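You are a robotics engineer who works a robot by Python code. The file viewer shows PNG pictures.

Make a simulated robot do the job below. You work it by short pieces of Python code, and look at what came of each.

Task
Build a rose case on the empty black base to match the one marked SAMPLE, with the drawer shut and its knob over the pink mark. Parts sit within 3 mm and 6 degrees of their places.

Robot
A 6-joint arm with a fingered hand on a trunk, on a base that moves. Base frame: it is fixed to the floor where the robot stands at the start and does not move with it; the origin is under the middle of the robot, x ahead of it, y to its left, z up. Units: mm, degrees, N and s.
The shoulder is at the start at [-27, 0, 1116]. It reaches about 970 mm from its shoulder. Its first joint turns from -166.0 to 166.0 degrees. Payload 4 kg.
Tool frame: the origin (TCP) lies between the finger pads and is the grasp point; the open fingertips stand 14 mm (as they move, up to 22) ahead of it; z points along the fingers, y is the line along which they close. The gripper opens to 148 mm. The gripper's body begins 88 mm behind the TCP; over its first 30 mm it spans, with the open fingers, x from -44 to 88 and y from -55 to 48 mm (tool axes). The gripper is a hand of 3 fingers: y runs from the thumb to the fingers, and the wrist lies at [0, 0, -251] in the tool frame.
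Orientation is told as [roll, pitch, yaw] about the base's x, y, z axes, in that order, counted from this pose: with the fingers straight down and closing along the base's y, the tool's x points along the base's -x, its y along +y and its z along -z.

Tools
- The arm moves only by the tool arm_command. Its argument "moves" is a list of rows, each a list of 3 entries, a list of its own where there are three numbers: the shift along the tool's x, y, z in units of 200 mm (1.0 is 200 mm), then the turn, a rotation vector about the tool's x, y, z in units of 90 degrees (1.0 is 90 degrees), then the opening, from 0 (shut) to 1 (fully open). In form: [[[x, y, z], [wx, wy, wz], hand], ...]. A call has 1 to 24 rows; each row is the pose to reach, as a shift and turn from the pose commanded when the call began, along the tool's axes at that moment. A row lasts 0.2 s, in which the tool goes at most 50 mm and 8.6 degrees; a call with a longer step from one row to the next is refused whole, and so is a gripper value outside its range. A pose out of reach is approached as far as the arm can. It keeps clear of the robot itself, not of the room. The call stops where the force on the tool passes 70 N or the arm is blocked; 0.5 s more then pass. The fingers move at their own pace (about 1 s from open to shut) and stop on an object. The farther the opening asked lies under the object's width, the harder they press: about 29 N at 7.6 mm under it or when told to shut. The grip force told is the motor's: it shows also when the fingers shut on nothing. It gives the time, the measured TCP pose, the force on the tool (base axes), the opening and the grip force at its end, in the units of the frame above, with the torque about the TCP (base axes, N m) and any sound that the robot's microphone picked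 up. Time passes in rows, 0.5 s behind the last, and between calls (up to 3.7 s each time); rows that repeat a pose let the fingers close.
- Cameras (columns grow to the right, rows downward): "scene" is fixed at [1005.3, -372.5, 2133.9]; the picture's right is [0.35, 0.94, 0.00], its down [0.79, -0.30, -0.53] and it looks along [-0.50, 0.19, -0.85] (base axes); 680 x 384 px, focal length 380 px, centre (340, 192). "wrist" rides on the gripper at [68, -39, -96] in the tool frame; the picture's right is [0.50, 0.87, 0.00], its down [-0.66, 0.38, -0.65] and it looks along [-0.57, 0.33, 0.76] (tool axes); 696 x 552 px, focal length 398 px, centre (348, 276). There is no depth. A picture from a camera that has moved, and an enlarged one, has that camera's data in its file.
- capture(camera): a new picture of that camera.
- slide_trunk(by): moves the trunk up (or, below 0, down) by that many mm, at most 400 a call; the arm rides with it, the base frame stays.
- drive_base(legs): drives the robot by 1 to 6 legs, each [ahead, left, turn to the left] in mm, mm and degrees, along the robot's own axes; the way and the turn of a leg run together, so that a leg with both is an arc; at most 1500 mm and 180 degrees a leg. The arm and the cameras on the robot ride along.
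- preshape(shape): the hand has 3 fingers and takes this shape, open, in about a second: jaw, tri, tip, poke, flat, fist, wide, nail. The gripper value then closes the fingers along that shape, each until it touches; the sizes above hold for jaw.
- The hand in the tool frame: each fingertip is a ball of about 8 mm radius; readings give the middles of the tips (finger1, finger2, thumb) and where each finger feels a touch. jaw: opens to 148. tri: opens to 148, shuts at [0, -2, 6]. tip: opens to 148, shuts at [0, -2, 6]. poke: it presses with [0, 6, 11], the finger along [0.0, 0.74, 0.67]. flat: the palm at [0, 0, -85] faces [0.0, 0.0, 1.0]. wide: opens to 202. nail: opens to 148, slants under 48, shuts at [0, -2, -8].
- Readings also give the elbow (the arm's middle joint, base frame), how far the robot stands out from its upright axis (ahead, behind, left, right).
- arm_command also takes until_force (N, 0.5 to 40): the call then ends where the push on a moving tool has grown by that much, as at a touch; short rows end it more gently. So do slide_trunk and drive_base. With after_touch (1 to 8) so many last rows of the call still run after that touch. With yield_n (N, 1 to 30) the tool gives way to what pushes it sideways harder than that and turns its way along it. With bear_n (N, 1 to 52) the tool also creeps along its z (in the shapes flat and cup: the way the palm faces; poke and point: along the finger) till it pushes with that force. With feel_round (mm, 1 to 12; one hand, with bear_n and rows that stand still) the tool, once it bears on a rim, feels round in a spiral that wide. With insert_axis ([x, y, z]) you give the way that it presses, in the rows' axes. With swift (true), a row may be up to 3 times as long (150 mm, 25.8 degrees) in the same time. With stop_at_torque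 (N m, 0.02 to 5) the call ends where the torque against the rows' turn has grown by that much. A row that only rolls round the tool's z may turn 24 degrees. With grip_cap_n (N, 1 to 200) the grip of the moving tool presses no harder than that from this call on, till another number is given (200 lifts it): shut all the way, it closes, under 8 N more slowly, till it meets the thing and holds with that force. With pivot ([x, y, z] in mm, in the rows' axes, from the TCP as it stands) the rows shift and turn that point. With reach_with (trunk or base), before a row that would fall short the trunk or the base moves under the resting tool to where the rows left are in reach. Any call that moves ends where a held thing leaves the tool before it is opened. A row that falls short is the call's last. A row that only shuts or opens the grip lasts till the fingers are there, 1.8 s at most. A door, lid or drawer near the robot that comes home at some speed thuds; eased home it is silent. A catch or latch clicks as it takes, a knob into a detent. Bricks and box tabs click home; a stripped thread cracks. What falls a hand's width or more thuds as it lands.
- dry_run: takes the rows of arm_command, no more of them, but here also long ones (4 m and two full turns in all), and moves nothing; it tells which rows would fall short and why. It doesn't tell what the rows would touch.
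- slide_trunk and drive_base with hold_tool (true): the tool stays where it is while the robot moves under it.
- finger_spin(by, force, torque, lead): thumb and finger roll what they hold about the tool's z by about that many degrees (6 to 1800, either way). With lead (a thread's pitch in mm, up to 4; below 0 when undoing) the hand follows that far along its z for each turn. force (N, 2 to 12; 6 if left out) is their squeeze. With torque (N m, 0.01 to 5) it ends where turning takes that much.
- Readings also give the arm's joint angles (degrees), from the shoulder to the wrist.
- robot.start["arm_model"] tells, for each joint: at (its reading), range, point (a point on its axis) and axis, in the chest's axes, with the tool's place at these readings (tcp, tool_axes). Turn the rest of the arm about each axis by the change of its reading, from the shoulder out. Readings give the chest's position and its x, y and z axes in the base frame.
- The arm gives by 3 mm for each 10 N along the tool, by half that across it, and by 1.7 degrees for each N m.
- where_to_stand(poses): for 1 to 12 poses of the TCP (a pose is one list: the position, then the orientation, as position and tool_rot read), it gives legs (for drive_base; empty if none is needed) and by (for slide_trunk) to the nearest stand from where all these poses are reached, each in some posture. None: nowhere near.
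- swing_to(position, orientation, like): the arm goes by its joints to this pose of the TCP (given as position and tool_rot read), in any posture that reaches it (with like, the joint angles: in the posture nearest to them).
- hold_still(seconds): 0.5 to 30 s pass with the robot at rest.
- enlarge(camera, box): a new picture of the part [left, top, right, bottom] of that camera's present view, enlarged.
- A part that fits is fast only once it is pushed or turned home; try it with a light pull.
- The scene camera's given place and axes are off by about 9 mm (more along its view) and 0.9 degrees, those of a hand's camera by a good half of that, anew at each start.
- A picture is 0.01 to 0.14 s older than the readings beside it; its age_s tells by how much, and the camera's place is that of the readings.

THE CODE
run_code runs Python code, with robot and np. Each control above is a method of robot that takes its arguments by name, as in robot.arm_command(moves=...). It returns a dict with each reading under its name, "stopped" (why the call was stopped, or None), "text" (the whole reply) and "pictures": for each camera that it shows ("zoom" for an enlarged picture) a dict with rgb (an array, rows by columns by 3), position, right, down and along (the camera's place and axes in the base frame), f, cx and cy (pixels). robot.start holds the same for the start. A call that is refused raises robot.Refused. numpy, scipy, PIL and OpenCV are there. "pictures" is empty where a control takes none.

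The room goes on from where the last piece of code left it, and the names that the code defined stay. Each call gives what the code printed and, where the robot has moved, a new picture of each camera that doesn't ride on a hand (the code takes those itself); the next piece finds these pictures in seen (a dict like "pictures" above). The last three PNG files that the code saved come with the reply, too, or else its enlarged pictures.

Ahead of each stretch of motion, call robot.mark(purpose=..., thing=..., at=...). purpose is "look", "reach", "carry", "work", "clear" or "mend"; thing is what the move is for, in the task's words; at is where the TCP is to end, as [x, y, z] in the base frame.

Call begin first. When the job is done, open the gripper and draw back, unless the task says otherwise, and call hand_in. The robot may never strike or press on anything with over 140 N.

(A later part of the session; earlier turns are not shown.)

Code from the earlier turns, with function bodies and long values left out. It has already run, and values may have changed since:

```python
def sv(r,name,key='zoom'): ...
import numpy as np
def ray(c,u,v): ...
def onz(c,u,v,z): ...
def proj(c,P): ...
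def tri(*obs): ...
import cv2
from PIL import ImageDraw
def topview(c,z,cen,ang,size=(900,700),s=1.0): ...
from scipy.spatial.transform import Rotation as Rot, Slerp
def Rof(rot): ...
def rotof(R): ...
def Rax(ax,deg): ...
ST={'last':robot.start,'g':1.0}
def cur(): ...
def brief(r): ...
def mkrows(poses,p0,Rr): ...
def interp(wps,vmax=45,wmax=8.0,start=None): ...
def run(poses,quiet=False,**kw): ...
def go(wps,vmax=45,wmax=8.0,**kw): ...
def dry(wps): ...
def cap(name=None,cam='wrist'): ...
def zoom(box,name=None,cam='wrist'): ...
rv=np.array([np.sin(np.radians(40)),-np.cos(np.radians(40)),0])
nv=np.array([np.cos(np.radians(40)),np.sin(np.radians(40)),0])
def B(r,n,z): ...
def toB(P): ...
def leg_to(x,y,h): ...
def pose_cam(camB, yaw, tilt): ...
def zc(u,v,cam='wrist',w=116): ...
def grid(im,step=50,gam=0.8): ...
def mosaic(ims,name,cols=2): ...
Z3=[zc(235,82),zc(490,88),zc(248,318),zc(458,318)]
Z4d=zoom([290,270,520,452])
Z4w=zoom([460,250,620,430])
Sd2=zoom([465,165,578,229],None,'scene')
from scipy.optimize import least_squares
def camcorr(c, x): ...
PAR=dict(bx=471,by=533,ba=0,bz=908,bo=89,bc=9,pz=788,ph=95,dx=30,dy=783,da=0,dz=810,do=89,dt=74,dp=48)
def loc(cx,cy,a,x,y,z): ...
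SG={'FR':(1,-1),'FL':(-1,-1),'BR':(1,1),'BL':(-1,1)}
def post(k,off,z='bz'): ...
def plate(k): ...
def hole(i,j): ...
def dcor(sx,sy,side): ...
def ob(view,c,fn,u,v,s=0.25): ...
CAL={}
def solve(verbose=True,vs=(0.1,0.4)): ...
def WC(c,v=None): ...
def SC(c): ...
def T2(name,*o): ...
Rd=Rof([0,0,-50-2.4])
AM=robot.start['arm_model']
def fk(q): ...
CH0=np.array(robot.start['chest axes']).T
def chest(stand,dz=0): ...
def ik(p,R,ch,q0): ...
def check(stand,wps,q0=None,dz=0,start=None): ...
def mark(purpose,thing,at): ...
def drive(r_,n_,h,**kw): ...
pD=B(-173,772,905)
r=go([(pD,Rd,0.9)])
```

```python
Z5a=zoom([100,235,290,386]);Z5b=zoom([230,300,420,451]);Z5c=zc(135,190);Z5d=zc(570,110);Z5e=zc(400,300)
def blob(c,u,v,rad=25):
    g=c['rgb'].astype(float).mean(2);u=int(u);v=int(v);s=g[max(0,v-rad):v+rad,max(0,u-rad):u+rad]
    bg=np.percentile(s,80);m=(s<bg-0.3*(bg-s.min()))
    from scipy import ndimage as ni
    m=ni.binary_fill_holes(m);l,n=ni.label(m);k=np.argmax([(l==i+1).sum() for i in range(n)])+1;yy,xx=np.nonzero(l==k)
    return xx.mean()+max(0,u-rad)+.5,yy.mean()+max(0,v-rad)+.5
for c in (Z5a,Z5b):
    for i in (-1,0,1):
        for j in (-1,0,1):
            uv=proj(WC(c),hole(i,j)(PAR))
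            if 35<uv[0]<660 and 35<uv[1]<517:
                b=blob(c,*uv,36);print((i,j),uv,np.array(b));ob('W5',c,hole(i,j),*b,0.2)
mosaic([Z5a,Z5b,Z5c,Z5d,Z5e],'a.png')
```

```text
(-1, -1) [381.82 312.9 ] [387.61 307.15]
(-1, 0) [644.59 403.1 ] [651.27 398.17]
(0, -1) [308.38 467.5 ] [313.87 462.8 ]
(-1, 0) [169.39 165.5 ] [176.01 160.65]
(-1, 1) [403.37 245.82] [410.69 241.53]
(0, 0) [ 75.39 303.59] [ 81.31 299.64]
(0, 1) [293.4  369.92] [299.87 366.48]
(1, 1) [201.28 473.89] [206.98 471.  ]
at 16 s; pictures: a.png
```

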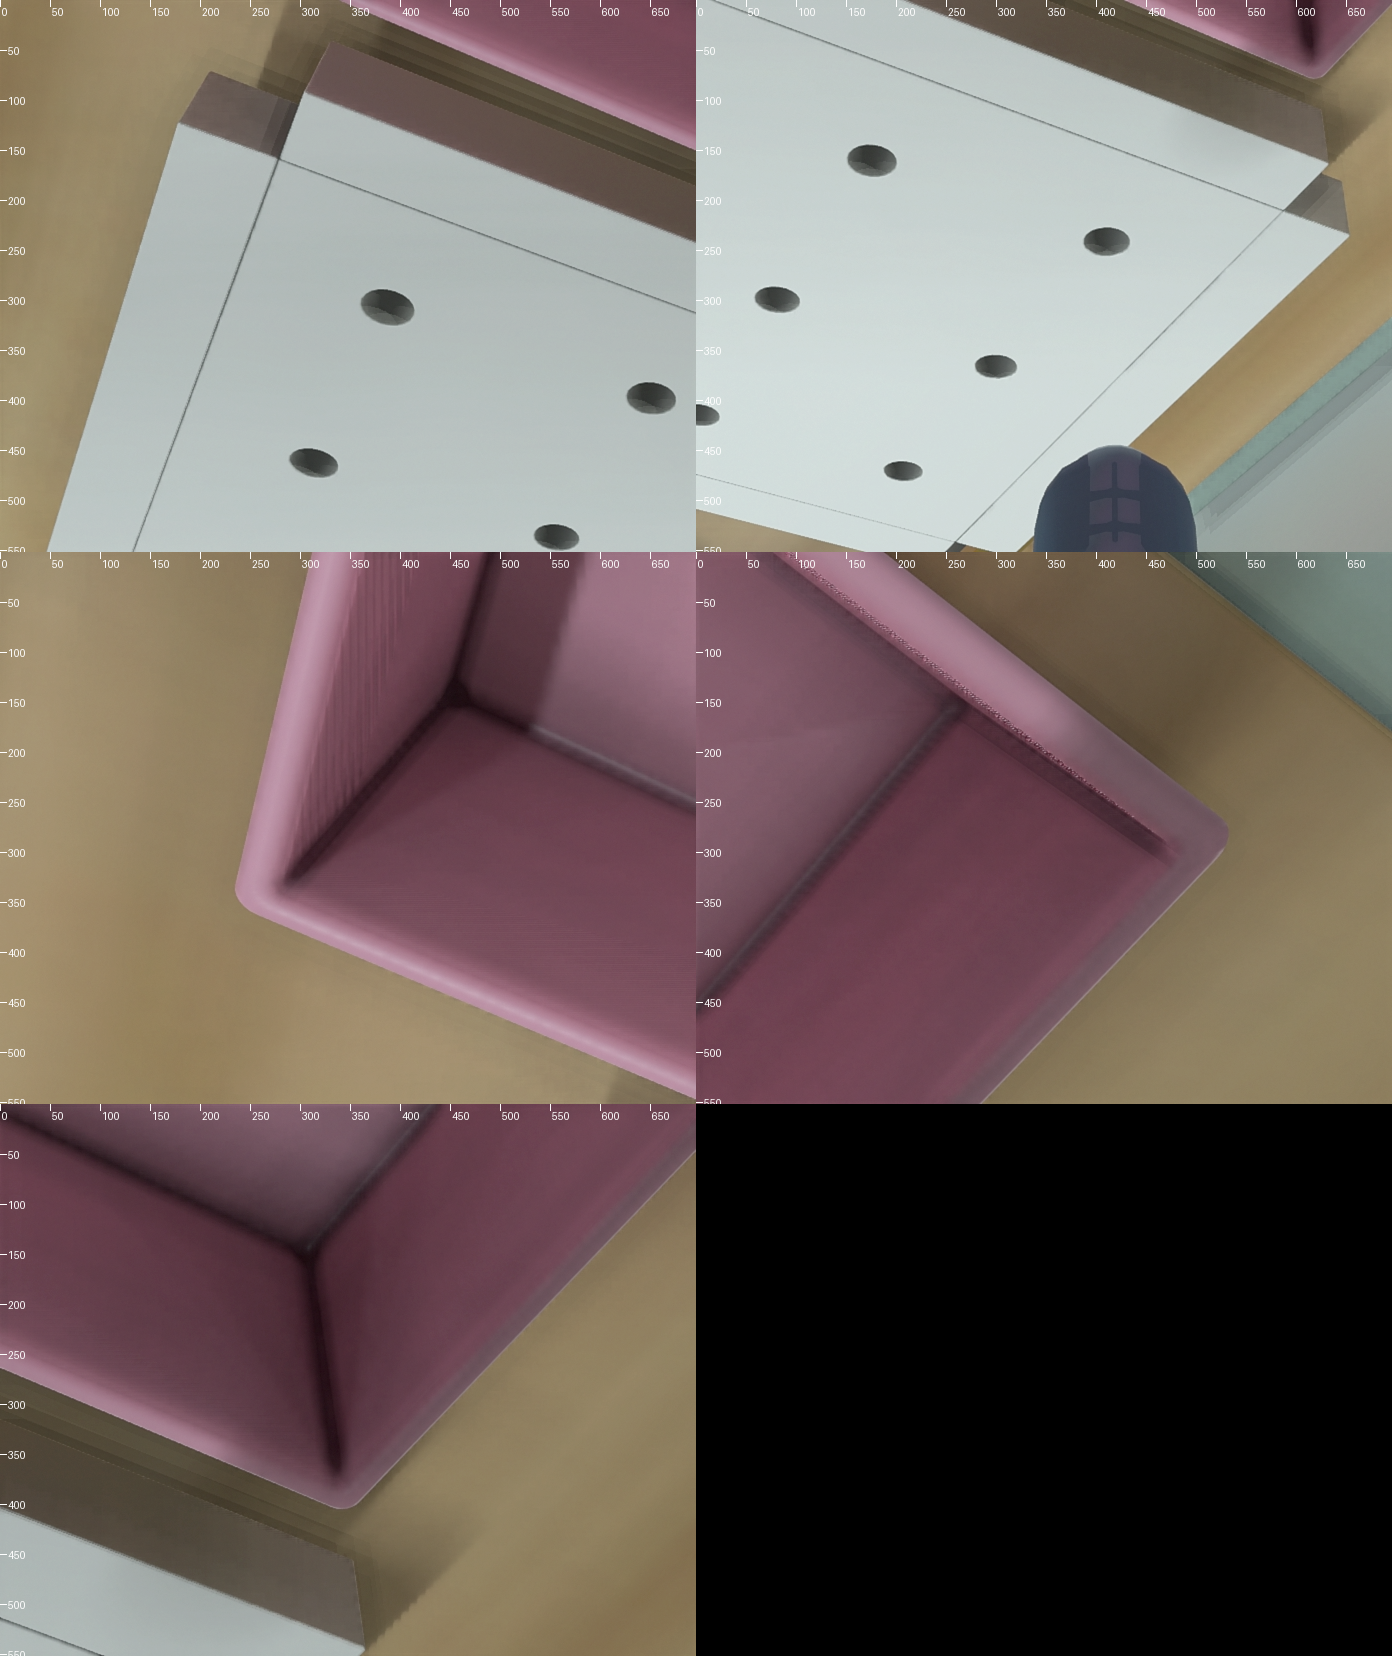

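```python
ob('W5',Z5a,dcor(-1,-1,0),178,124);ob('W5',Z5a,dcor(-1,-1,1),305,92);ob('W5',Z5b,dcor(-1,1,1),632,164);ob('W5',Z5b,dcor(-1,1,0),653,235)
PAR.update(wx=-173,wy=771,wa=-2.4,wz=827,ww=73,wl=84,dth=13)
def drw(sx,sy): return lambda p: loc(p['wx'],p['wy'],p['wa'],sx*p['ww'],sy*p['wl'],p['wz'])
def dbot(*a): return lambda p: dcor(*a)(p)-[0,0,p['dth']]
ob('W5',Z5c,drw(1,-1),231,352,.7);ob('W5',Z5d,drw(-1,1),540,281,.7);ob('W5',Z5e,drw(1,1),348,409,.7)
ob('W4',Z4w,drw(1,-1),361,134,.7);ob('W4',Z4w,drw(1,1),212,507,.7)
for a,uv in {(1,-1):(157,181),(1,1):(403,290),(-1,-1):(224,32),(-1,1):(460,133)}.items(): ob('S',Sd2,drw(*a),*uv,.3)
ob('W5',Z5a,dbot(-1,-1,0),210,71,.4);ob('W5',Z5a,dbot(-1,-1,1),331,40,.4);ob('W5',Z5b,dbot(-1,1,1),626,108,.4);ob('W4',Z4d,dbot(1,-1,0),104,81,.4)
import builtins
_solve=solve
def solve(**k):
    _solve(verbose=False,**k)
    print('wrist',CAL['w'],'scene',CAL['s']);print({v:x.round(2).tolist() for v,x in CAL['v'].items()});print({k:round(float(v),2) for k,v in PAR.items()})
_solve()
print();print(toB(cur()[0]))
```

```text
cost 15.52655995000879 n 74
wrist [0.93 0.46 0.4  1.36 1.9  0.49] +- [0.07 0.12 0.16 1.44 2.02 2.98]
scene [  1.08   0.91   0.67  -4.14   1.31 -13.2 ] +- [0.17 0.18 0.16 4.13 4.31 6.01]
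W0 [ 0.02  0.11  0.01 -0.2  -0.36  0.27]
W3 [ 0.05  0.02  0.02  0.05  0.09 -0.03]
W4 [-0.01  0.01 -0.02  0.02 -0.02 -0.03]
W5 [-0.   -0.03  0.01 -0.03 -0.    0.03]
{'bx': (np.float64(448.45), np.float64(1.21)), 'by': (np.float64(538.33), np.float64(1.42)), 'ba': (np.float64(-1.4), np.float64(0.18)), 'bz': (np.float64(904.93), np.float64(3.01)), 'bo': (np.float64(90.47), np.float64(0.32)), 'bc': (np.float64(8.53), np.float64(0.08)), 'pz': (np.float64(790.19), np.float64(2.99)), 'ph': (np.float64(96.85), np.float64(0.43)), 'dx': (np.float64(15.19), np.float64(0.9)), 'dy': (np.float64(793.25), np.float64(0.93)), 'da': (np.float64(-1.62), np.float64(0.19)), 'dz': (np.float64(822.46), np.float64(3.21)), 'do': (np.float64(90.48), np.float64(0.28)), 'dt': (np.float64(74.71), np.float64(0.24)), 'dp': (np.float64(49.81), np.float64(0.15)), 'wx': (np.float64(-173.26), np.float64(1.32)), 'wy': (np.float64(771.82), np.float64(1.31)), 'wa': (np.float64(-2.36), np.float64(0.22)), 'wz': (np.float64(827.8), np.float64(3.23)), 'ww': (np.float64(74.01), np.float64(0.32)), 'wl': (np.float64(84.57), np.float64(0.36)), 'dth': (np.float64(13.69), np.float64(0.21))}
S rms px 0.07; W0 rms px 0.25; W3 rms px 0.12; W4 rms px 0.12; W5 rms px 0.12; 
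[-172.55  771.51  904.2 ]
at 16 s; pictures: none, as the robot has not moved
```

```python
pG=B(-173.2,774.3,812)
mark('reach','drawer',pG)
r=go([(pG+[0,0,32],Rd,0.9)],vmax=30)
r=go([(pG,Rd,0.9)],vmax=8,until_force=4)
print(toB(cur()[0]))
c=cap('a.png');s=zoom([480,160,560,230],'b.png','scene')
```

```text
t 17.1 pos [482.3, 630.8, 843.2] rot [0.2, 0.1, -52.4] F [-0.3, 0.1, -0.2] T [0.04, 0.01, 0.03] w 182.2 ff 0.1 J [-22.1, 62.4, 0.0, 45.8, -3.3, 64.2, 25.8] base [179.5, 35.2, 40.5]  
    {"joints allow a turn about the tool's z of": [140.0, -190.0], 'stops so far': 1}
t 18.9 pos [482.0, 631.9, 811.9] rot [0.2, 0.1, -52.3] F [-0.9, -0.1, -0.8] T [-0.03, -0.01, 0.03] w 179.3 ff 0.1 J [-22.0, 65.4, 0.0, 44.7, -3.3, 62.2, 25.8] base [179.5, 35.2, 40.5]  
    {'touch': [[74.8, 47.2, -16.8], None, [0.4, -89.7, -18.5]], "joints allow a turn about the tool's z of": [140.0, -190.0], 'stops so far': 1}
[-174.24  775.41  811.9 ]
at 19 s; pictures: scene, a.png, b.png
```

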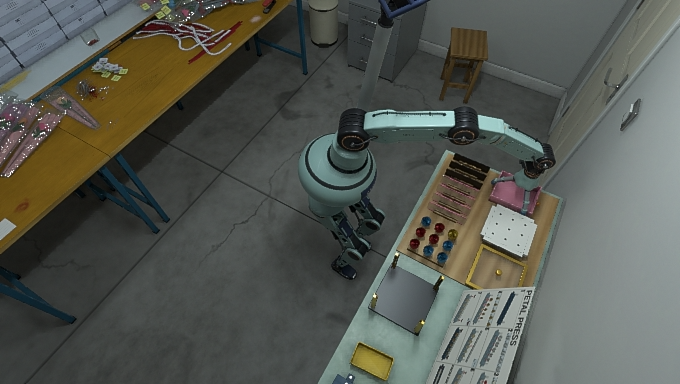

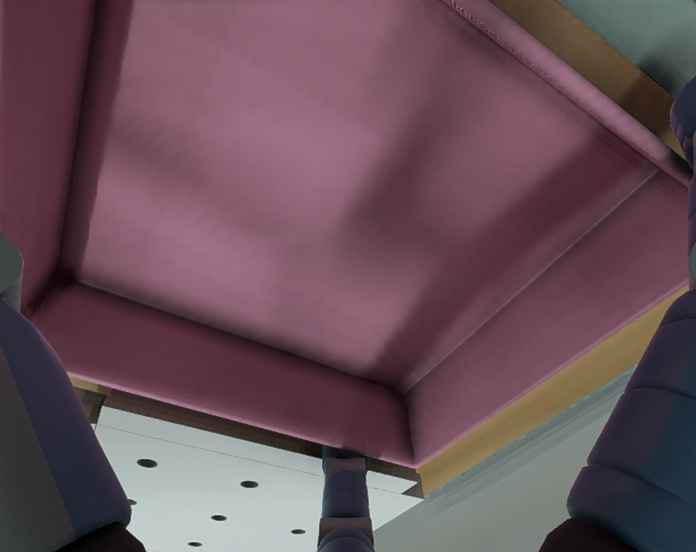

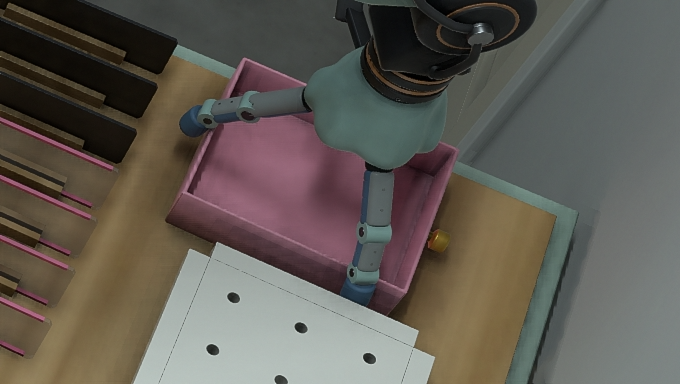

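```python
p,R=cur()
r=run([(p,R,0.75)]*3,grip_cap_n=20)
print(r['fingertips'],toB(cur()[0]))
s=zoom([480,160,560,230],'b.png','scene')
```

```text
t 19.9 pos [480.2, 631.9, 813.8] rot [0.0, 0.2, -52.4] F [-0.9, -1.0, 3.1] T [-0.08, 0.1, 0.04] w 178.9 ff 20.1 J [-22.0, 65.4, 0.0, 44.5, -3.2, 62.5, 25.7] base [179.5, 35.2, 40.5]  
    {'mean force': [-0.47, -0.73, 2.54], 'touch': [[75.0, 45.6, -16.3], [-74.1, 45.6, -15.5], [-0.8, -87.8, -16.4]], "joints allow a turn about the tool's z of": [140.0, -190.0], 'stops so far': 1}
[[82.1, 45.9, -2.7], [-80.6, 46.5, -2.2], [0.5, -95.9, -2.9]] [-175.4   774.03  813.8 ]
at 20 s; pictures: scene, b.png
```

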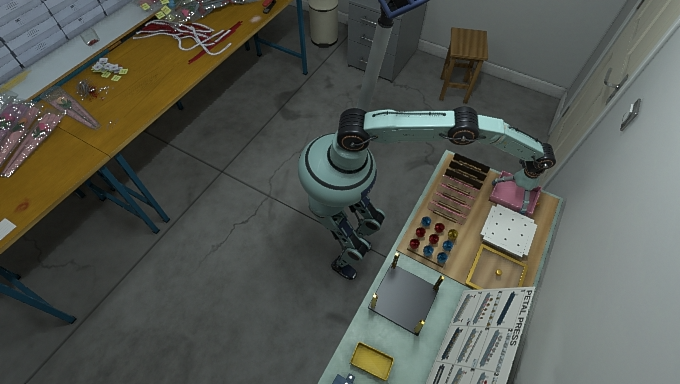

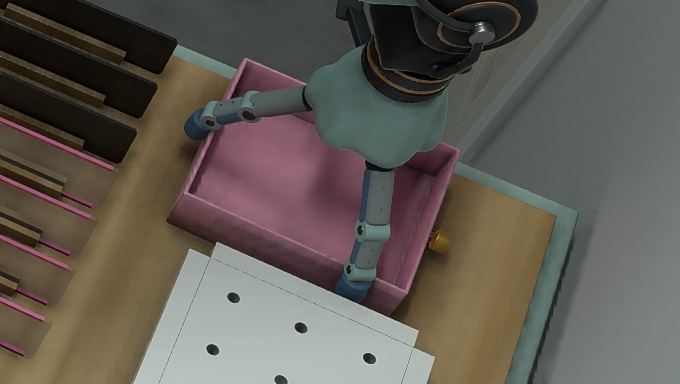

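```python
p,R=cur()
def spline(pts,rots,step=40,wstep=7.5,g=None,ease=True):
    # smooth path through points (base frame) with rotations given per point
    from scipy.interpolate import PchipInterpolator
    pts=np.array(pts,float);Rs=Rot.from_matrix(np.array(rots))
    seg=[max(np.linalg.norm(pts[i+1]-pts[i])/step,np.degrees((Rs[i].inv()*Rs[i+1]).magnitude())/wstep,1e-3) for i in range(len(pts)-1)]
    t=np.r_[0,np.cumsum(seg)];f=PchipInterpolator(t,pts);sl=Slerp(t,Rs)
    gs=[ST['g']]*len(pts) if g is None else g
    tt=np.linspace(0,t[-1],600);P=f(tt);Q=sl(tt)
    ds=np.maximum(np.linalg.norm(np.diff(P,axis=0),axis=1)/step,np.degrees((Q[:-1].inv()*Q[1:]).magnitude())/wstep);s=np.r_[0,np.cumsum(ds+1e-9)]
    n=int(np.ceil(s[-1]))+(2 if ease else 0)
    w=np.ones(n)
    if ease and n>=4: w[0]=w[-1]=0.35;w[1]=w[-2]=0.75
    u=np.cumsum(w)/w.sum()*s[-1];ti=np.clip(np.interp(u,s,tt),0,t[-1])
    return [(f(x),sl(x).as_matrix(),float(np.interp(x,t,gs))) for x in ti]
def flow(wps,step=42,wstep=7.8,ease=True,**kw):
    p,R=cur();pts=[p];rots=[R];gs=[ST['g']]
    for w in wps:
        pts.append(pts[-1] if w[0] is None else np.array(w[0],float));rots.append(rots[-1] if w[1] is None else w[1]);gs.append(gs[-1] if len(w)<3 or w[2] is None else w[2])
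    return run(spline(pts,rots,step,wstep,gs,ease),**kw)
pP=B(448.5,533,962)
mark('carry','drawer',B(448.5,533,817))
r=go([(p+[0,0,40],R)],vmax=12)
print(r['fingertips'])
c=cap('a.png')
```

```text
t 21.1 pos [482.2, 631.2, 852.9] rot [0.2, 0.2, -52.3] F [-0.5, 0.0, -1.4] T [0.01, 0.02, 0.01] w 173.6 ff 20.8 J [-22.1, 61.5, 0.0, 46.0, -3.3, 64.8, 25.8] base [179.5, 35.2, 40.5]  
    {'touch': [[75.2, 42.7, -10.0], [-74.0, 43.8, -11.4], [0.0, -80.9, -9.7]], "joints allow a turn about the tool's z of": [140.0, -190.0], 'stops so far': 1}
[[80.3, 43.7, -1.9], [-80.3, 43.5, -1.1], [-0.3, -85.6, 2.2]]
at 21 s; pictures: scene, a.png
```

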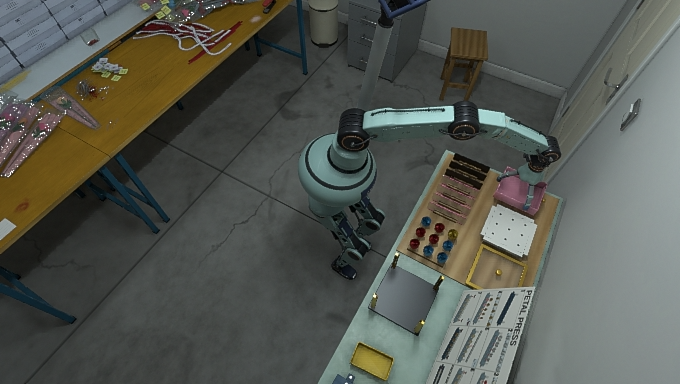

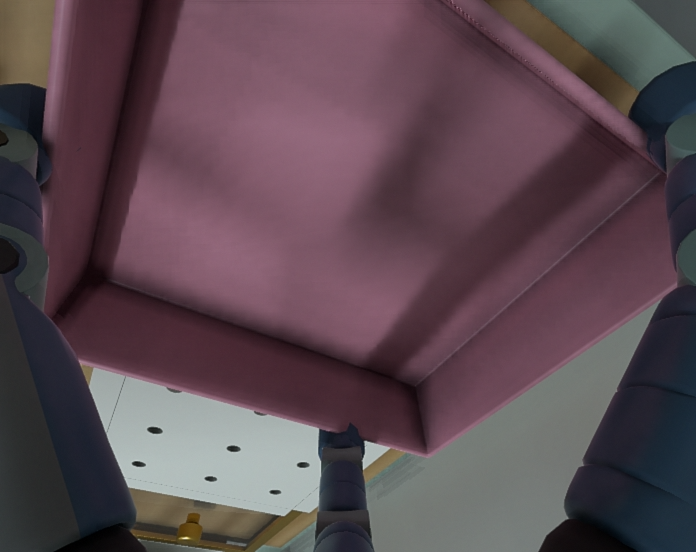

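```python
r=robot.hold_still(seconds=1.0);ST['last']=r;brief(r);print(r['fingertips'])
c2=cap('a.png');print(np.abs(c2['rgb'].astype(float)-c['rgb']).mean())
s=zoom([480,150,560,220],'b.png','scene')
```

```text
t 22.1 pos [482.2, 631.3, 852.7] rot [0.2, 0.1, -52.3] F [-1.2, 0.1, -2.0] T [0.0, -0.01, 0.01] w 173.8 ff 19.9 J [-22.1, 61.5, 0.0, 45.9, -3.3, 64.9, 25.8] base [179.5, 35.2, 40.5]  
    {'mean force': [-0.19, -0.32, -1.22], 'touch': [[74.6, 43.7, -9.0], [-73.7, 43.5, -11.1], [0.4, -81.0, -9.8]], 'stops so far': 1}
[[80.3, 43.7, -1.9], [-80.3, 43.5, -1.1], [-0.5, -86.0, 1.4]]
5.573596882114498
at 22 s; pictures: scene, a.png, b.png
```

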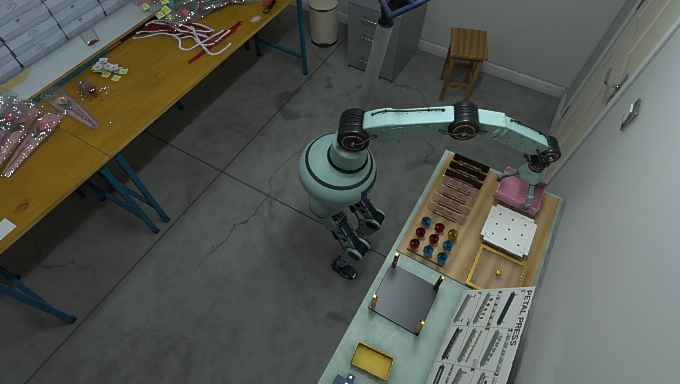

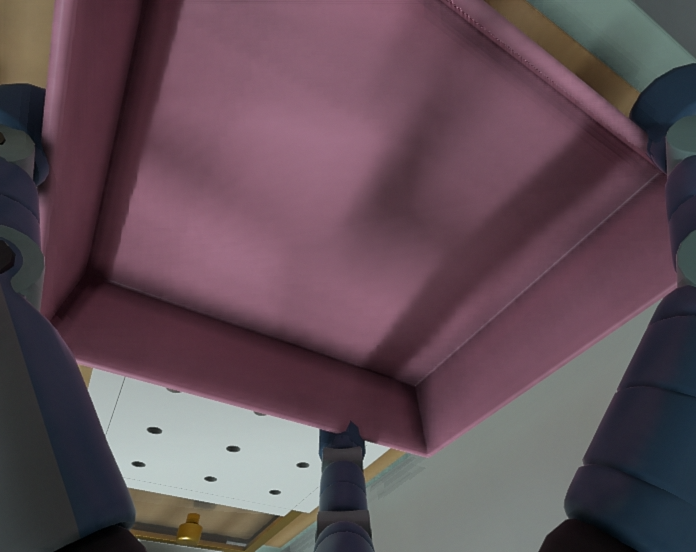

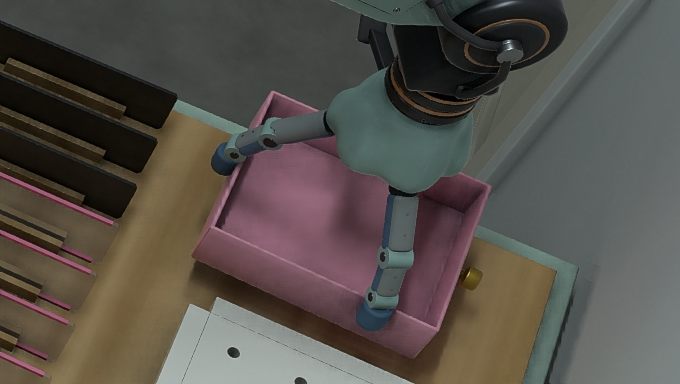

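```python
RP=Rof([0,0,-231.4]);pP=B(448.5,538,958)
r=flow([(B(-165,760,915),Rof([0,0,-58])),(B(120,640,975),Rof([0,0,-140])),(B(380,548,972),Rof([0,0,-218])),(pP,RP)],step=38,wstep=7.5)
print(r['fingertips'],toB(cur()[0]))
W6=cap('a.png');s=zoom([350,235,463,345],'b.png','scene')
```

```text
t 28.5 pos [699.2, 0.2, 956.1] rot [-0.1, -0.2, 128.1] F [1.3, -0.4, -2.0] T [0.01, -0.02, -0.02] w 173.4 ff 20.1 J [43.3, 29.9, 0.0, 93.8, 7.3, 50.7, 134.4] base [179.5, 35.2, 40.5]  
    {'touch': [[75.0, 43.1, -9.3], [-73.5, 44.4, -10.7], [0.6, -80.3, -10.8]], "joints allow a turn about the tool's z of": [30.0, -300.0], 'stops so far': 1}
[[80.6, 44.0, -1.4], [-79.9, 44.8, -0.8], [0.4, -88.0, 1.2]] [449.28 535.75 956.1 ]
at 29 s; pictures: scene, a.png, b.png
```

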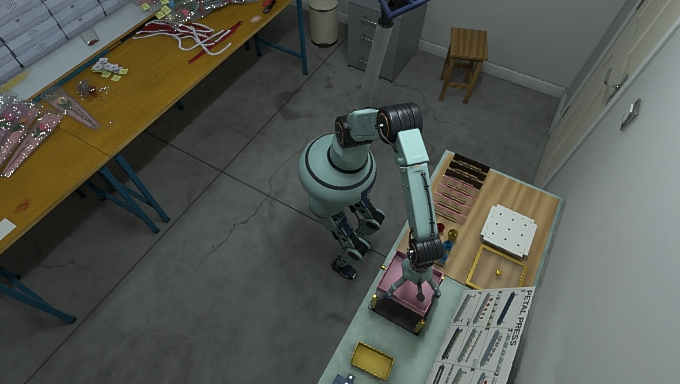

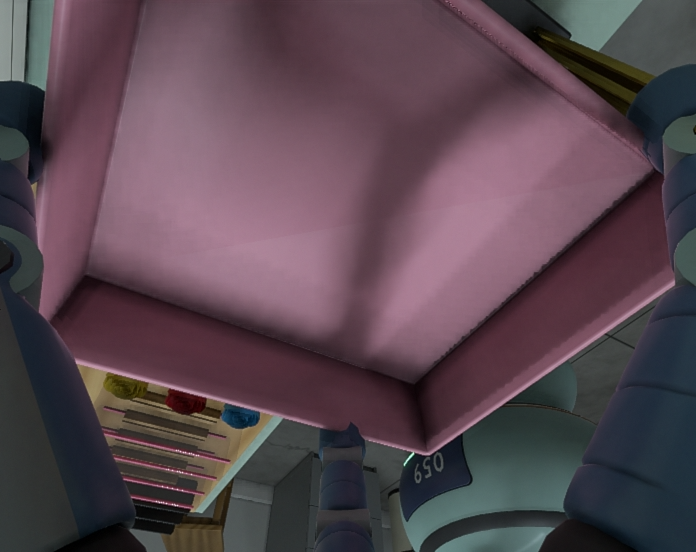

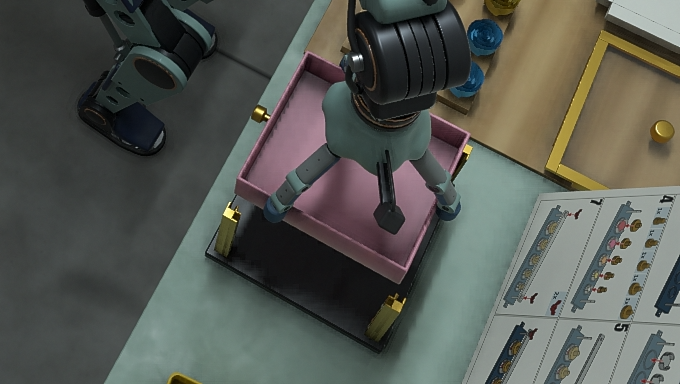

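```python
S6=zoom([360,245,460,325],None,'scene');grid(cv2.resize(S6['rgb'],None,fx=2,fy=2,interpolation=cv2.INTER_CUBIC),100).save('a.png')
Z6=[zc(420,420),zc(100,340),zc(570,50),zc(470,40)];mosaic(Z6,'b.png')
```

```text
at 29 s; pictures: a.png, b.png
```

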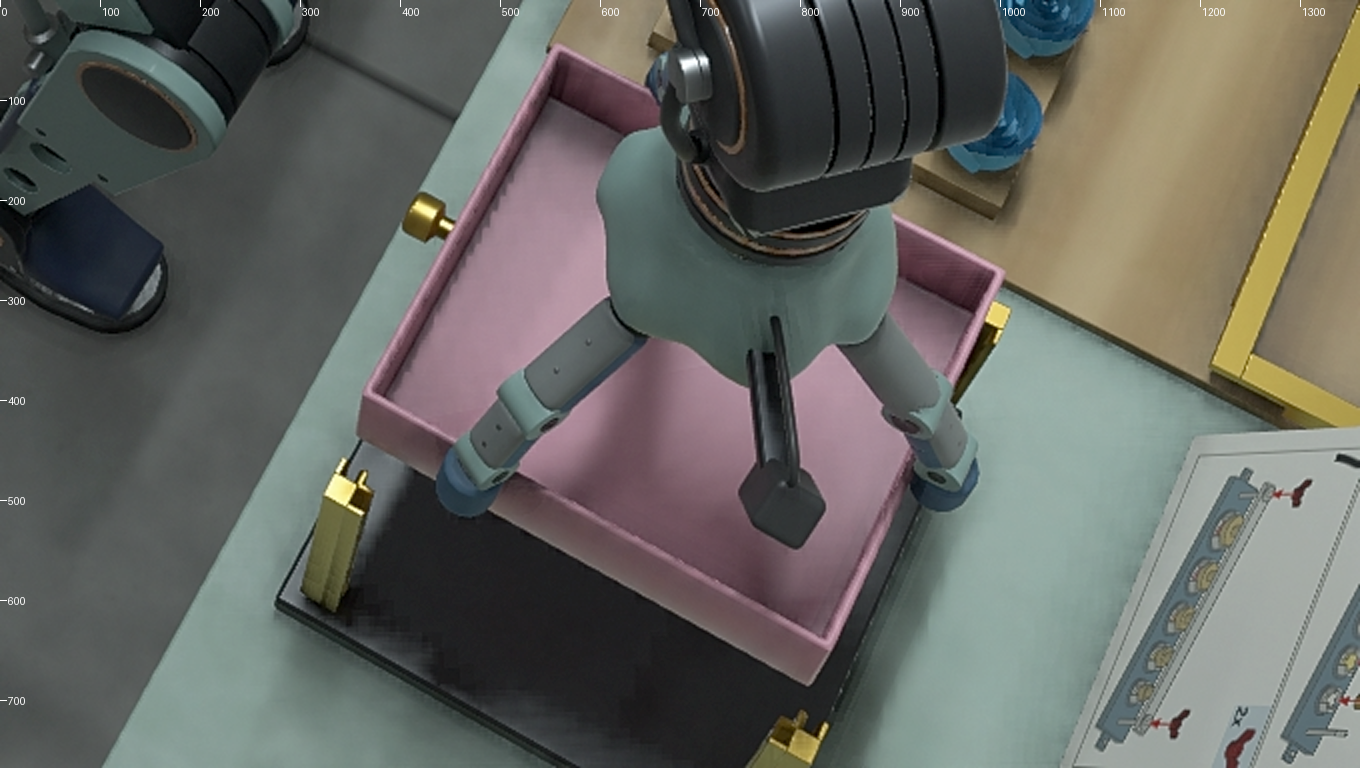

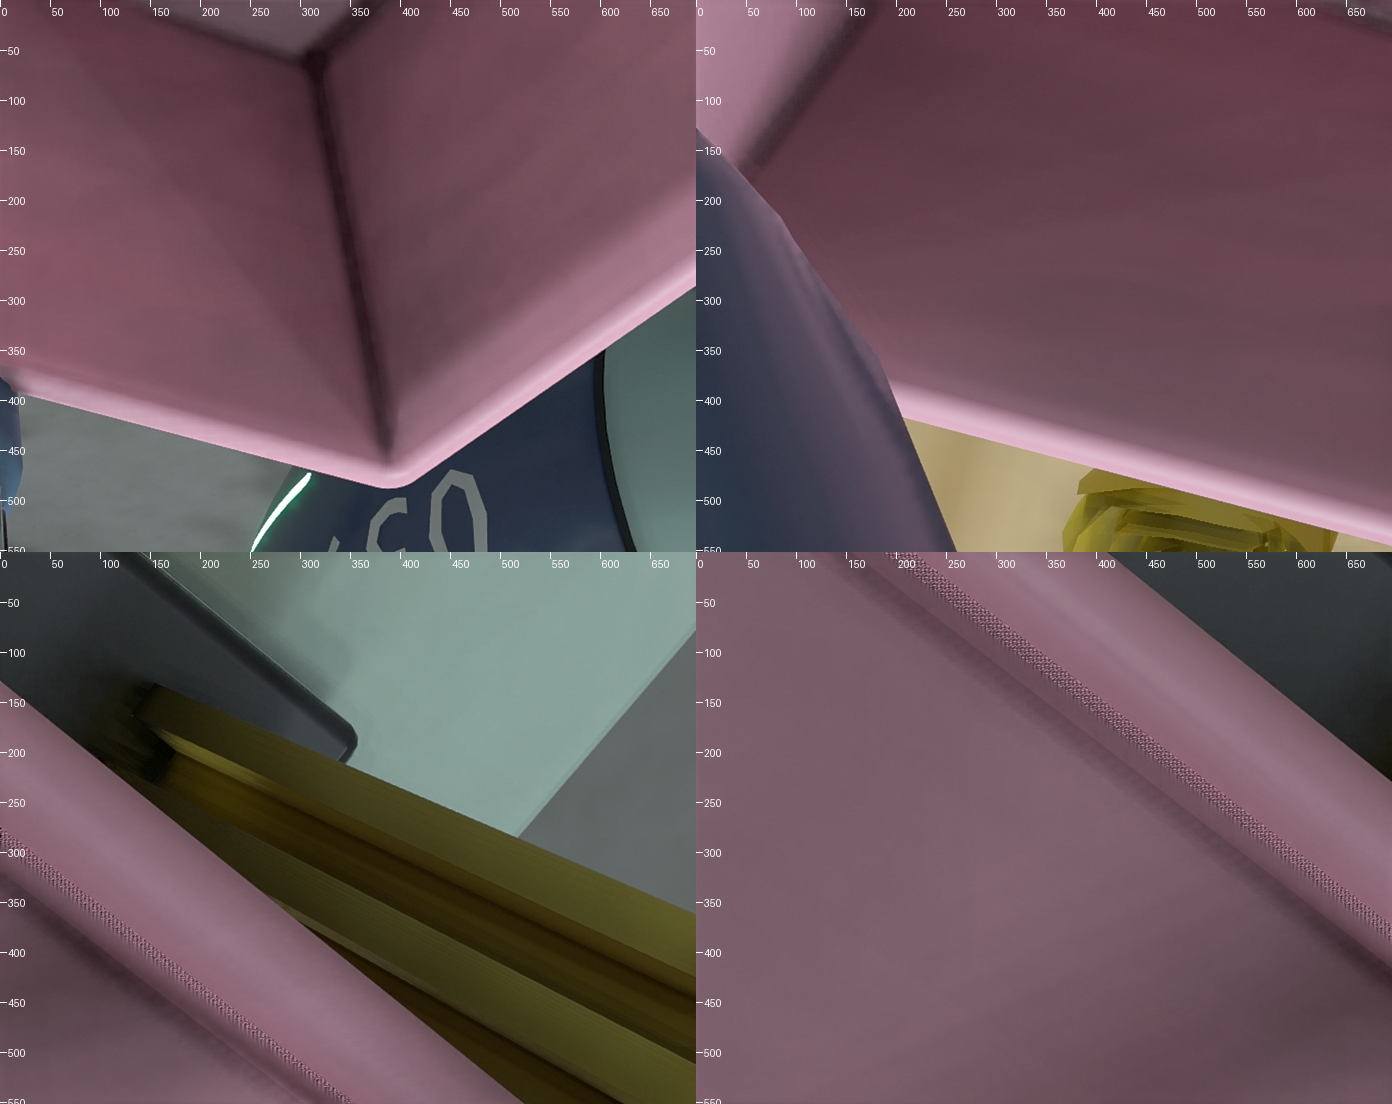

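```python
PAR.update(fin=6)
def finp(k,along,z='bz'):
    def f(p):
        e=p['bo']-p['bc']-p['fin'];x,y=(e,p['bo']) if along=='x' else (p['bo'],e)
        return loc(p['bx'],p['by'],p['ba'],SG[k][0]*x,SG[k][1]*y,p[z])
    return f
for k,c_,a,b in [('FR',Z3[0],(307,147),(157,321)),('FL',Z3[1],(426,159),(557,339)),('BR',Z3[2],(349,478),(211,362)),('BL',Z3[3],(380,494),(522,383))]:
    ob('W3',c_,finp(k,'x'),*a,.35);ob('W3',c_,finp(k,'y'),*b,.35)
ob('W3',Z3[0],finp('FR','x','pz'),531,292,.4);ob('W3',Z3[1],finp('FL','x','pz'),106,288,.4);ob('W3',Z3[2],finp('BR','y','pz'),405,26,.4);ob('W3',Z3[3],finp('BL','y','pz'),277,44,.4)
print(proj(WC(Z6[2]),finp('FR','y','pz')(PAR)))
ob('W6',Z6[2],finp('FR','y','pz'),154,131,.4)
solve()
def linedist(c,A,Bp,u,v):
    p,d=ray(c,u,v);nrm=np.cross(A-p,Bp-p);nrm/=np.linalg.norm(nrm);return float(nrm@d)*400
def fitbody(pts,lines,x0,prior=(20,20,20,5,5,5)):
    # x: bench r,n,z, rot about r,n,z (deg). local axes: r,n,z
    Mb=np.stack([rv,nv,[0,0,1]],1)
    def W(x,l): return Mb@(x[:3]+Rot.from_euler('xyz',x[3:6],degrees=True).as_matrix()@np.array(l,float))
    def f(x):
        o=[]
        for c,l,u,v,s in pts: o+=list((proj(c,W(x,l))-[u,v])/(c['f']/390)/s)
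        for c,a,b,u,v,s in lines: o.append(linedist(c,W(x,a),W(x,b),u,v)/s)
        return np.r_[o,(x-x0)/prior]
    x0=np.array(x0,float);s=least_squares(f,x0);print('fit',s.x,'sd',np.sqrt(np.diag(np.linalg.inv(s.jac.T@s.jac))),'res',s.fun[:-6].round(1));return s.x
w,l=PAR['ww'],PAR['wl'];s6=SC(S6);z6=[WC(z,'W6') for z in Z6]
pts=[(s6,(-w,-l,0),553/2,41/2,.3),(s6,(-w,l,0),504,136,.3),(s6,(w,l,0),829/2,651/2,.3),(s6,(w,-l,0),361/2,391/2,.3),(s6,(w,l,-41),811/2,344,.4),(s6,(w,-l,-41),178,218,.4),(z6[0],(-w,-l,0),397,493,1)]
lines=[(z6[1],(-w,-l,0),(-w,l,0),204,417,1),(z6[3],(w,-l,0),(w,l,0),412,0,1.5),(z6[2],(w,-l,0),(w,l,0),523,552,1.5),(z6[0],(-w,-l,0),(w,-l,0),696,286,1)]
xd=fitbody(pts,lines,[449,532,966,0,0,-1.9])
```

```text
[122.45  99.12]
wrist [ 0.95  0.5   0.36  0.48  0.07 -0.38] scene [  1.07   0.93   0.67  -7.25   0.33 -14.31]
{'W0': [-0.05, 0.05, 0.04, -0.38, -0.34, -0.06], 'W3': [0.05, 0.0, 0.06, 0.0, 0.09, -0.04], 'W4': [-0.01, 0.08, -0.03, 0.26, -0.07, -0.1], 'W5': [-0.02, -0.04, 0.01, -0.11, 0.1, 0.15], 'W6': [0.02, -0.02, -0.03, -0.1, -0.08, -0.0]}
{'bx': 449.29, 'by': 536.23, 'ba': -1.39, 'bz': 904.98, 'bo': 90.57, 'bc': 8.58, 'pz': 790.62, 'ph': 96.89, 'dx': 14.82, 'dy': 791.91, 'da': -1.56, 'dz': 821.32, 'do': 90.76, 'dt': 74.94, 'dp': 49.96, 'wx': -174.19, 'wy': 770.28, 'wa': -2.32, 'wz': 826.66, 'ww': 74.26, 'wl': 84.84, 'dth': 13.73, 'fin': 6.18}
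fit [448.49 530.5  964.27   1.37   0.11  -2.04] sd [0.23 0.37 0.73 0.26 0.6  0.18] res [ 0.3 -0.3 -0.4 -0.8  0.9  0.1 -0.5  0.7 -0.3 -0.1 -1.2 -0.3 -0.7 -0.1
 -0.1 -0.2 -0.1 -0.1]
at 29 s; pictures: none, as the robot has not moved
```

```python
Mb=np.stack([rv,nv,[0,0,1]],1)
def bodyT(x): return Mb@x[:3],Mb@Rot.from_euler('xyz',x[3:6],degrees=True).as_matrix()
def inhand(x):
    p,R=cur();P,Q=bodyT(np.array(x,float));return R.T@(P-p),R.T@Q
def tool_for(h,x):
    P,Q=bodyT(np.array(x,float));R=Q@h[1].T;return P-R@h[0],R
def body_now(h):
    p,R=cur();return np.r_[Mb.T@(p+R@h[0]),Rot.from_matrix(Mb.T@R@h[1]).as_euler('xyz',degrees=True)]
hD=inhand(xd)
tgt=lambda z:[PAR['bx']-0.1,PAR['by']-4.5,z,0,0,PAR['ba']]
r=go([tool_for(hD,tgt(952))],vmax=8);print(body_now(hD))
r=go([tool_for(hD,tgt(925))],vmax=6,until_force=3);print(body_now(hD))
```

```text
t 29.4 pos [699.3, -0.0, 944.5] rot [1.5, 0.1, 129.3] F [-0.3, -0.3, -1.9] T [0.0, 0.0, 0.0] w 173.4 ff 20.4 J [42.6, 31.5, 0.0, 93.0, 5.8, 50.7, 134.9] base [179.5, 35.2, 40.5]  
    {'touch': [[75.1, 43.6, -8.6], [-74.4, 43.4, -10.6], [0.3, -81.0, -11.3]], "joints allow a turn about the tool's z of": [30.0, -300.0], 'stops so far': 1}
[448.78 530.66 952.81  -0.23  -0.2   -0.84]
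t 31.2 pos [699.5, -0.0, 915.6] rot [0.9, -0.2, 128.7] F [-0.4, -0.7, -1.2] T [0.0, -0.01, -0.02] w 173.4 ff 19.9 J [42.6, 33.9, 0.0, 94.0, 6.8, 47.1, 134.5] base [179.5, 35.2, 40.5]  
    {'touch': [[74.2, 43.2, -9.1], [-74.6, 44.8, -9.1], [-0.1, -80.5, -11.2]], "joints allow a turn about the tool's z of": [30.0, -300.0], 'stops so far': 1}
[448.9  530.74 923.86   0.37   0.1   -1.44]
at 31 s; pictures: scene
```

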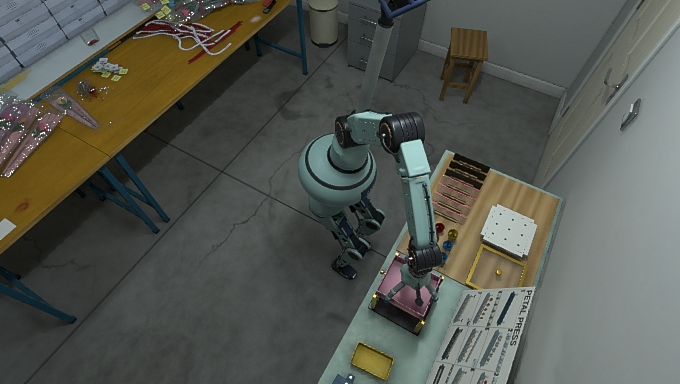

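```python
r=go([tool_for(hD,tgt(824))],vmax=8,until_force=3.5);print(body_now(hD))
c=cap('a.png');s=zoom([360,245,460,335],'b.png','scene')
```

```text
t 35.8 pos [700.6, 0.9, 823.1] rot [1.4, 0.2, 128.3] F [0.3, 0.7, -0.8] T [-0.04, -0.03, 0.02] w 174.0 ff 20.1 J [41.2, 43.7, 0.0, 93.6, 7.0, 37.7, 135.3] base [179.5, 35.2, 40.5] STOP stopped in row 13: the force on the tool changed by as much as was asked; the commanded pose now lies on the row's line, as far along as the tool got
    {'touch': [[75.0, 43.2, -9.3], [-73.8, 43.8, -9.2], [-0.2, -81.4, -11.0]], "joints allow a turn about the tool's z of": [30.0, -300.0], 'stops so far': 1, 'stopped in row 13': "the force on the tool changed by as much as was asked; the commanded pose now lies on the row's line, as far along as the tool got"}
[448.82 532.24 831.4   -0.13  -0.3   -1.84]
at 36 s; pictures: scene, a.png, b.png
```

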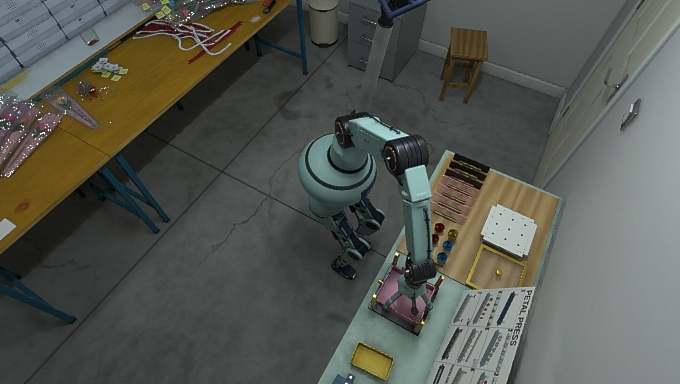

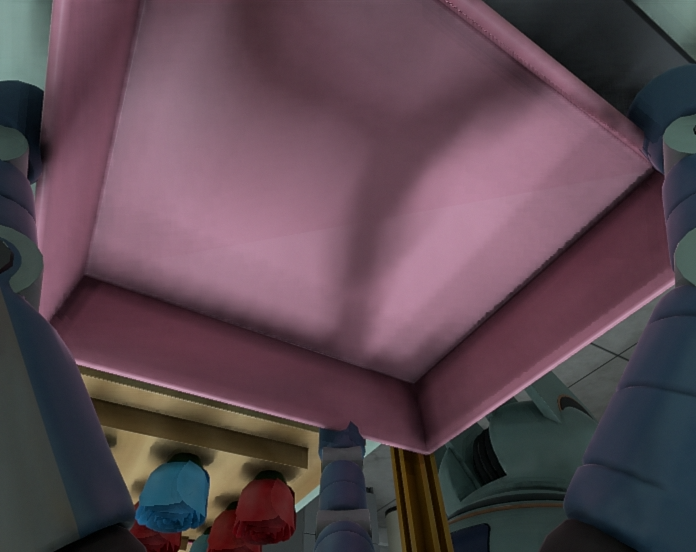

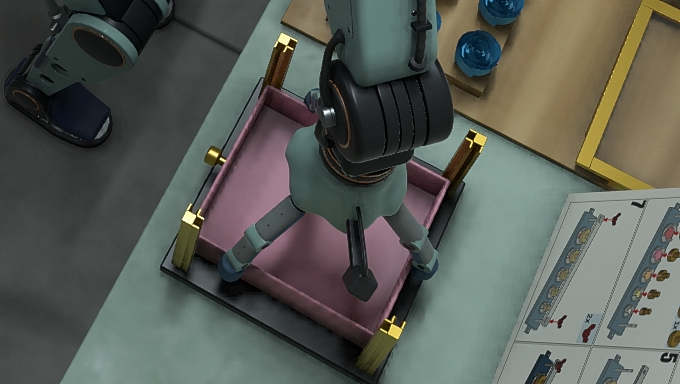

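```python
p,R=cur()
mark('clear','drawer',p+[0,0,150])
r=run([(p,R,0.93)]*3,quiet=True);print(r['fingertips'],r.get('touch'))
r=flow([(p+[0,0,60],R),(p+[0,0,150],Rof([0,0,-231.4]))],step=35)
W7=cap('a.png')
```

```text
[[87.9, 51.6, -6.8], [-87.0, 50.7, -7.7], [0.1, -102.0, -8.8]] None
t 39.0 pos [700.8, 1.3, 973.9] rot [0.2, -0.1, 128.8] F [-0.5, -0.7, 0.4] T [0.0, 0.04, 0.01] w 188.3 ff 0.0 J [43.3, 28.9, 0.0, 92.1, 6.9, 53.6, 134.2] base [179.5, 35.2, 40.5]  
    {"joints allow a turn about the tool's z of": [30.0, -300.0], 'stops so far': 1}
at 39 s; pictures: scene, a.png
```

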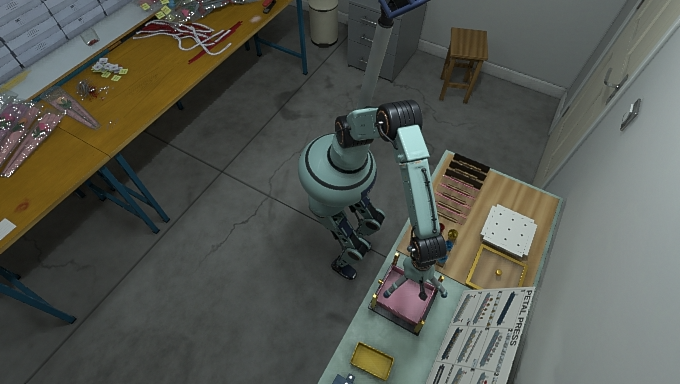

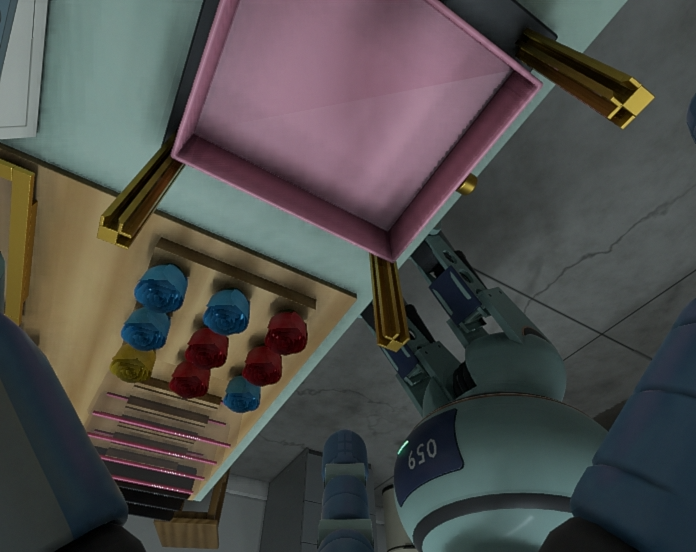

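```python
Z7=[zc(625,100),zc(390,330),zc(120,222)]
def overlay(c,cc,pts,gam=0.8):
    I=grid(c['rgb'],gam=gam);d=ImageDraw.Draw(I)
    for P in pts:
        u,v=proj(cc,P);d.ellipse([u-2,v-2,u+2,v+2],outline=(255,0,0))
    return I
def postpts(k): return [f(PAR) for f in (post(k,0),post(k,1),finp(k,'x'),finp(k,'y'))]
mosaic([overlay(z,WC(z),postpts(k)) for z,k in zip(Z7,['FR','FL','BL'])],'a.png')
for z,k in zip(Z7,['FR','FL','BL']): print(k,[proj(WC(z),P).round(0).tolist() for P in postpts(k)])
Sk=zoom([425,145,505,209],None,'scene');grid(cv2.resize(Sk['rgb'],None,fx=2,fy=2,interpolation=cv2.INTER_CUBIC),100,0.6).save('b.png')
```

```text
FR [[507.0, 263.0], [312.0, 312.0], [313.0, 454.0], [368.0, 143.0]]
FL [[378.0, 401.0], [357.0, 330.0], [458.0, 323.0], [264.0, 358.0]]
BL [[210.0, 365.0], [338.0, 333.0], [239.0, 233.0], [395.0, 436.0]]
at 39 s; pictures: a.png, b.png
```

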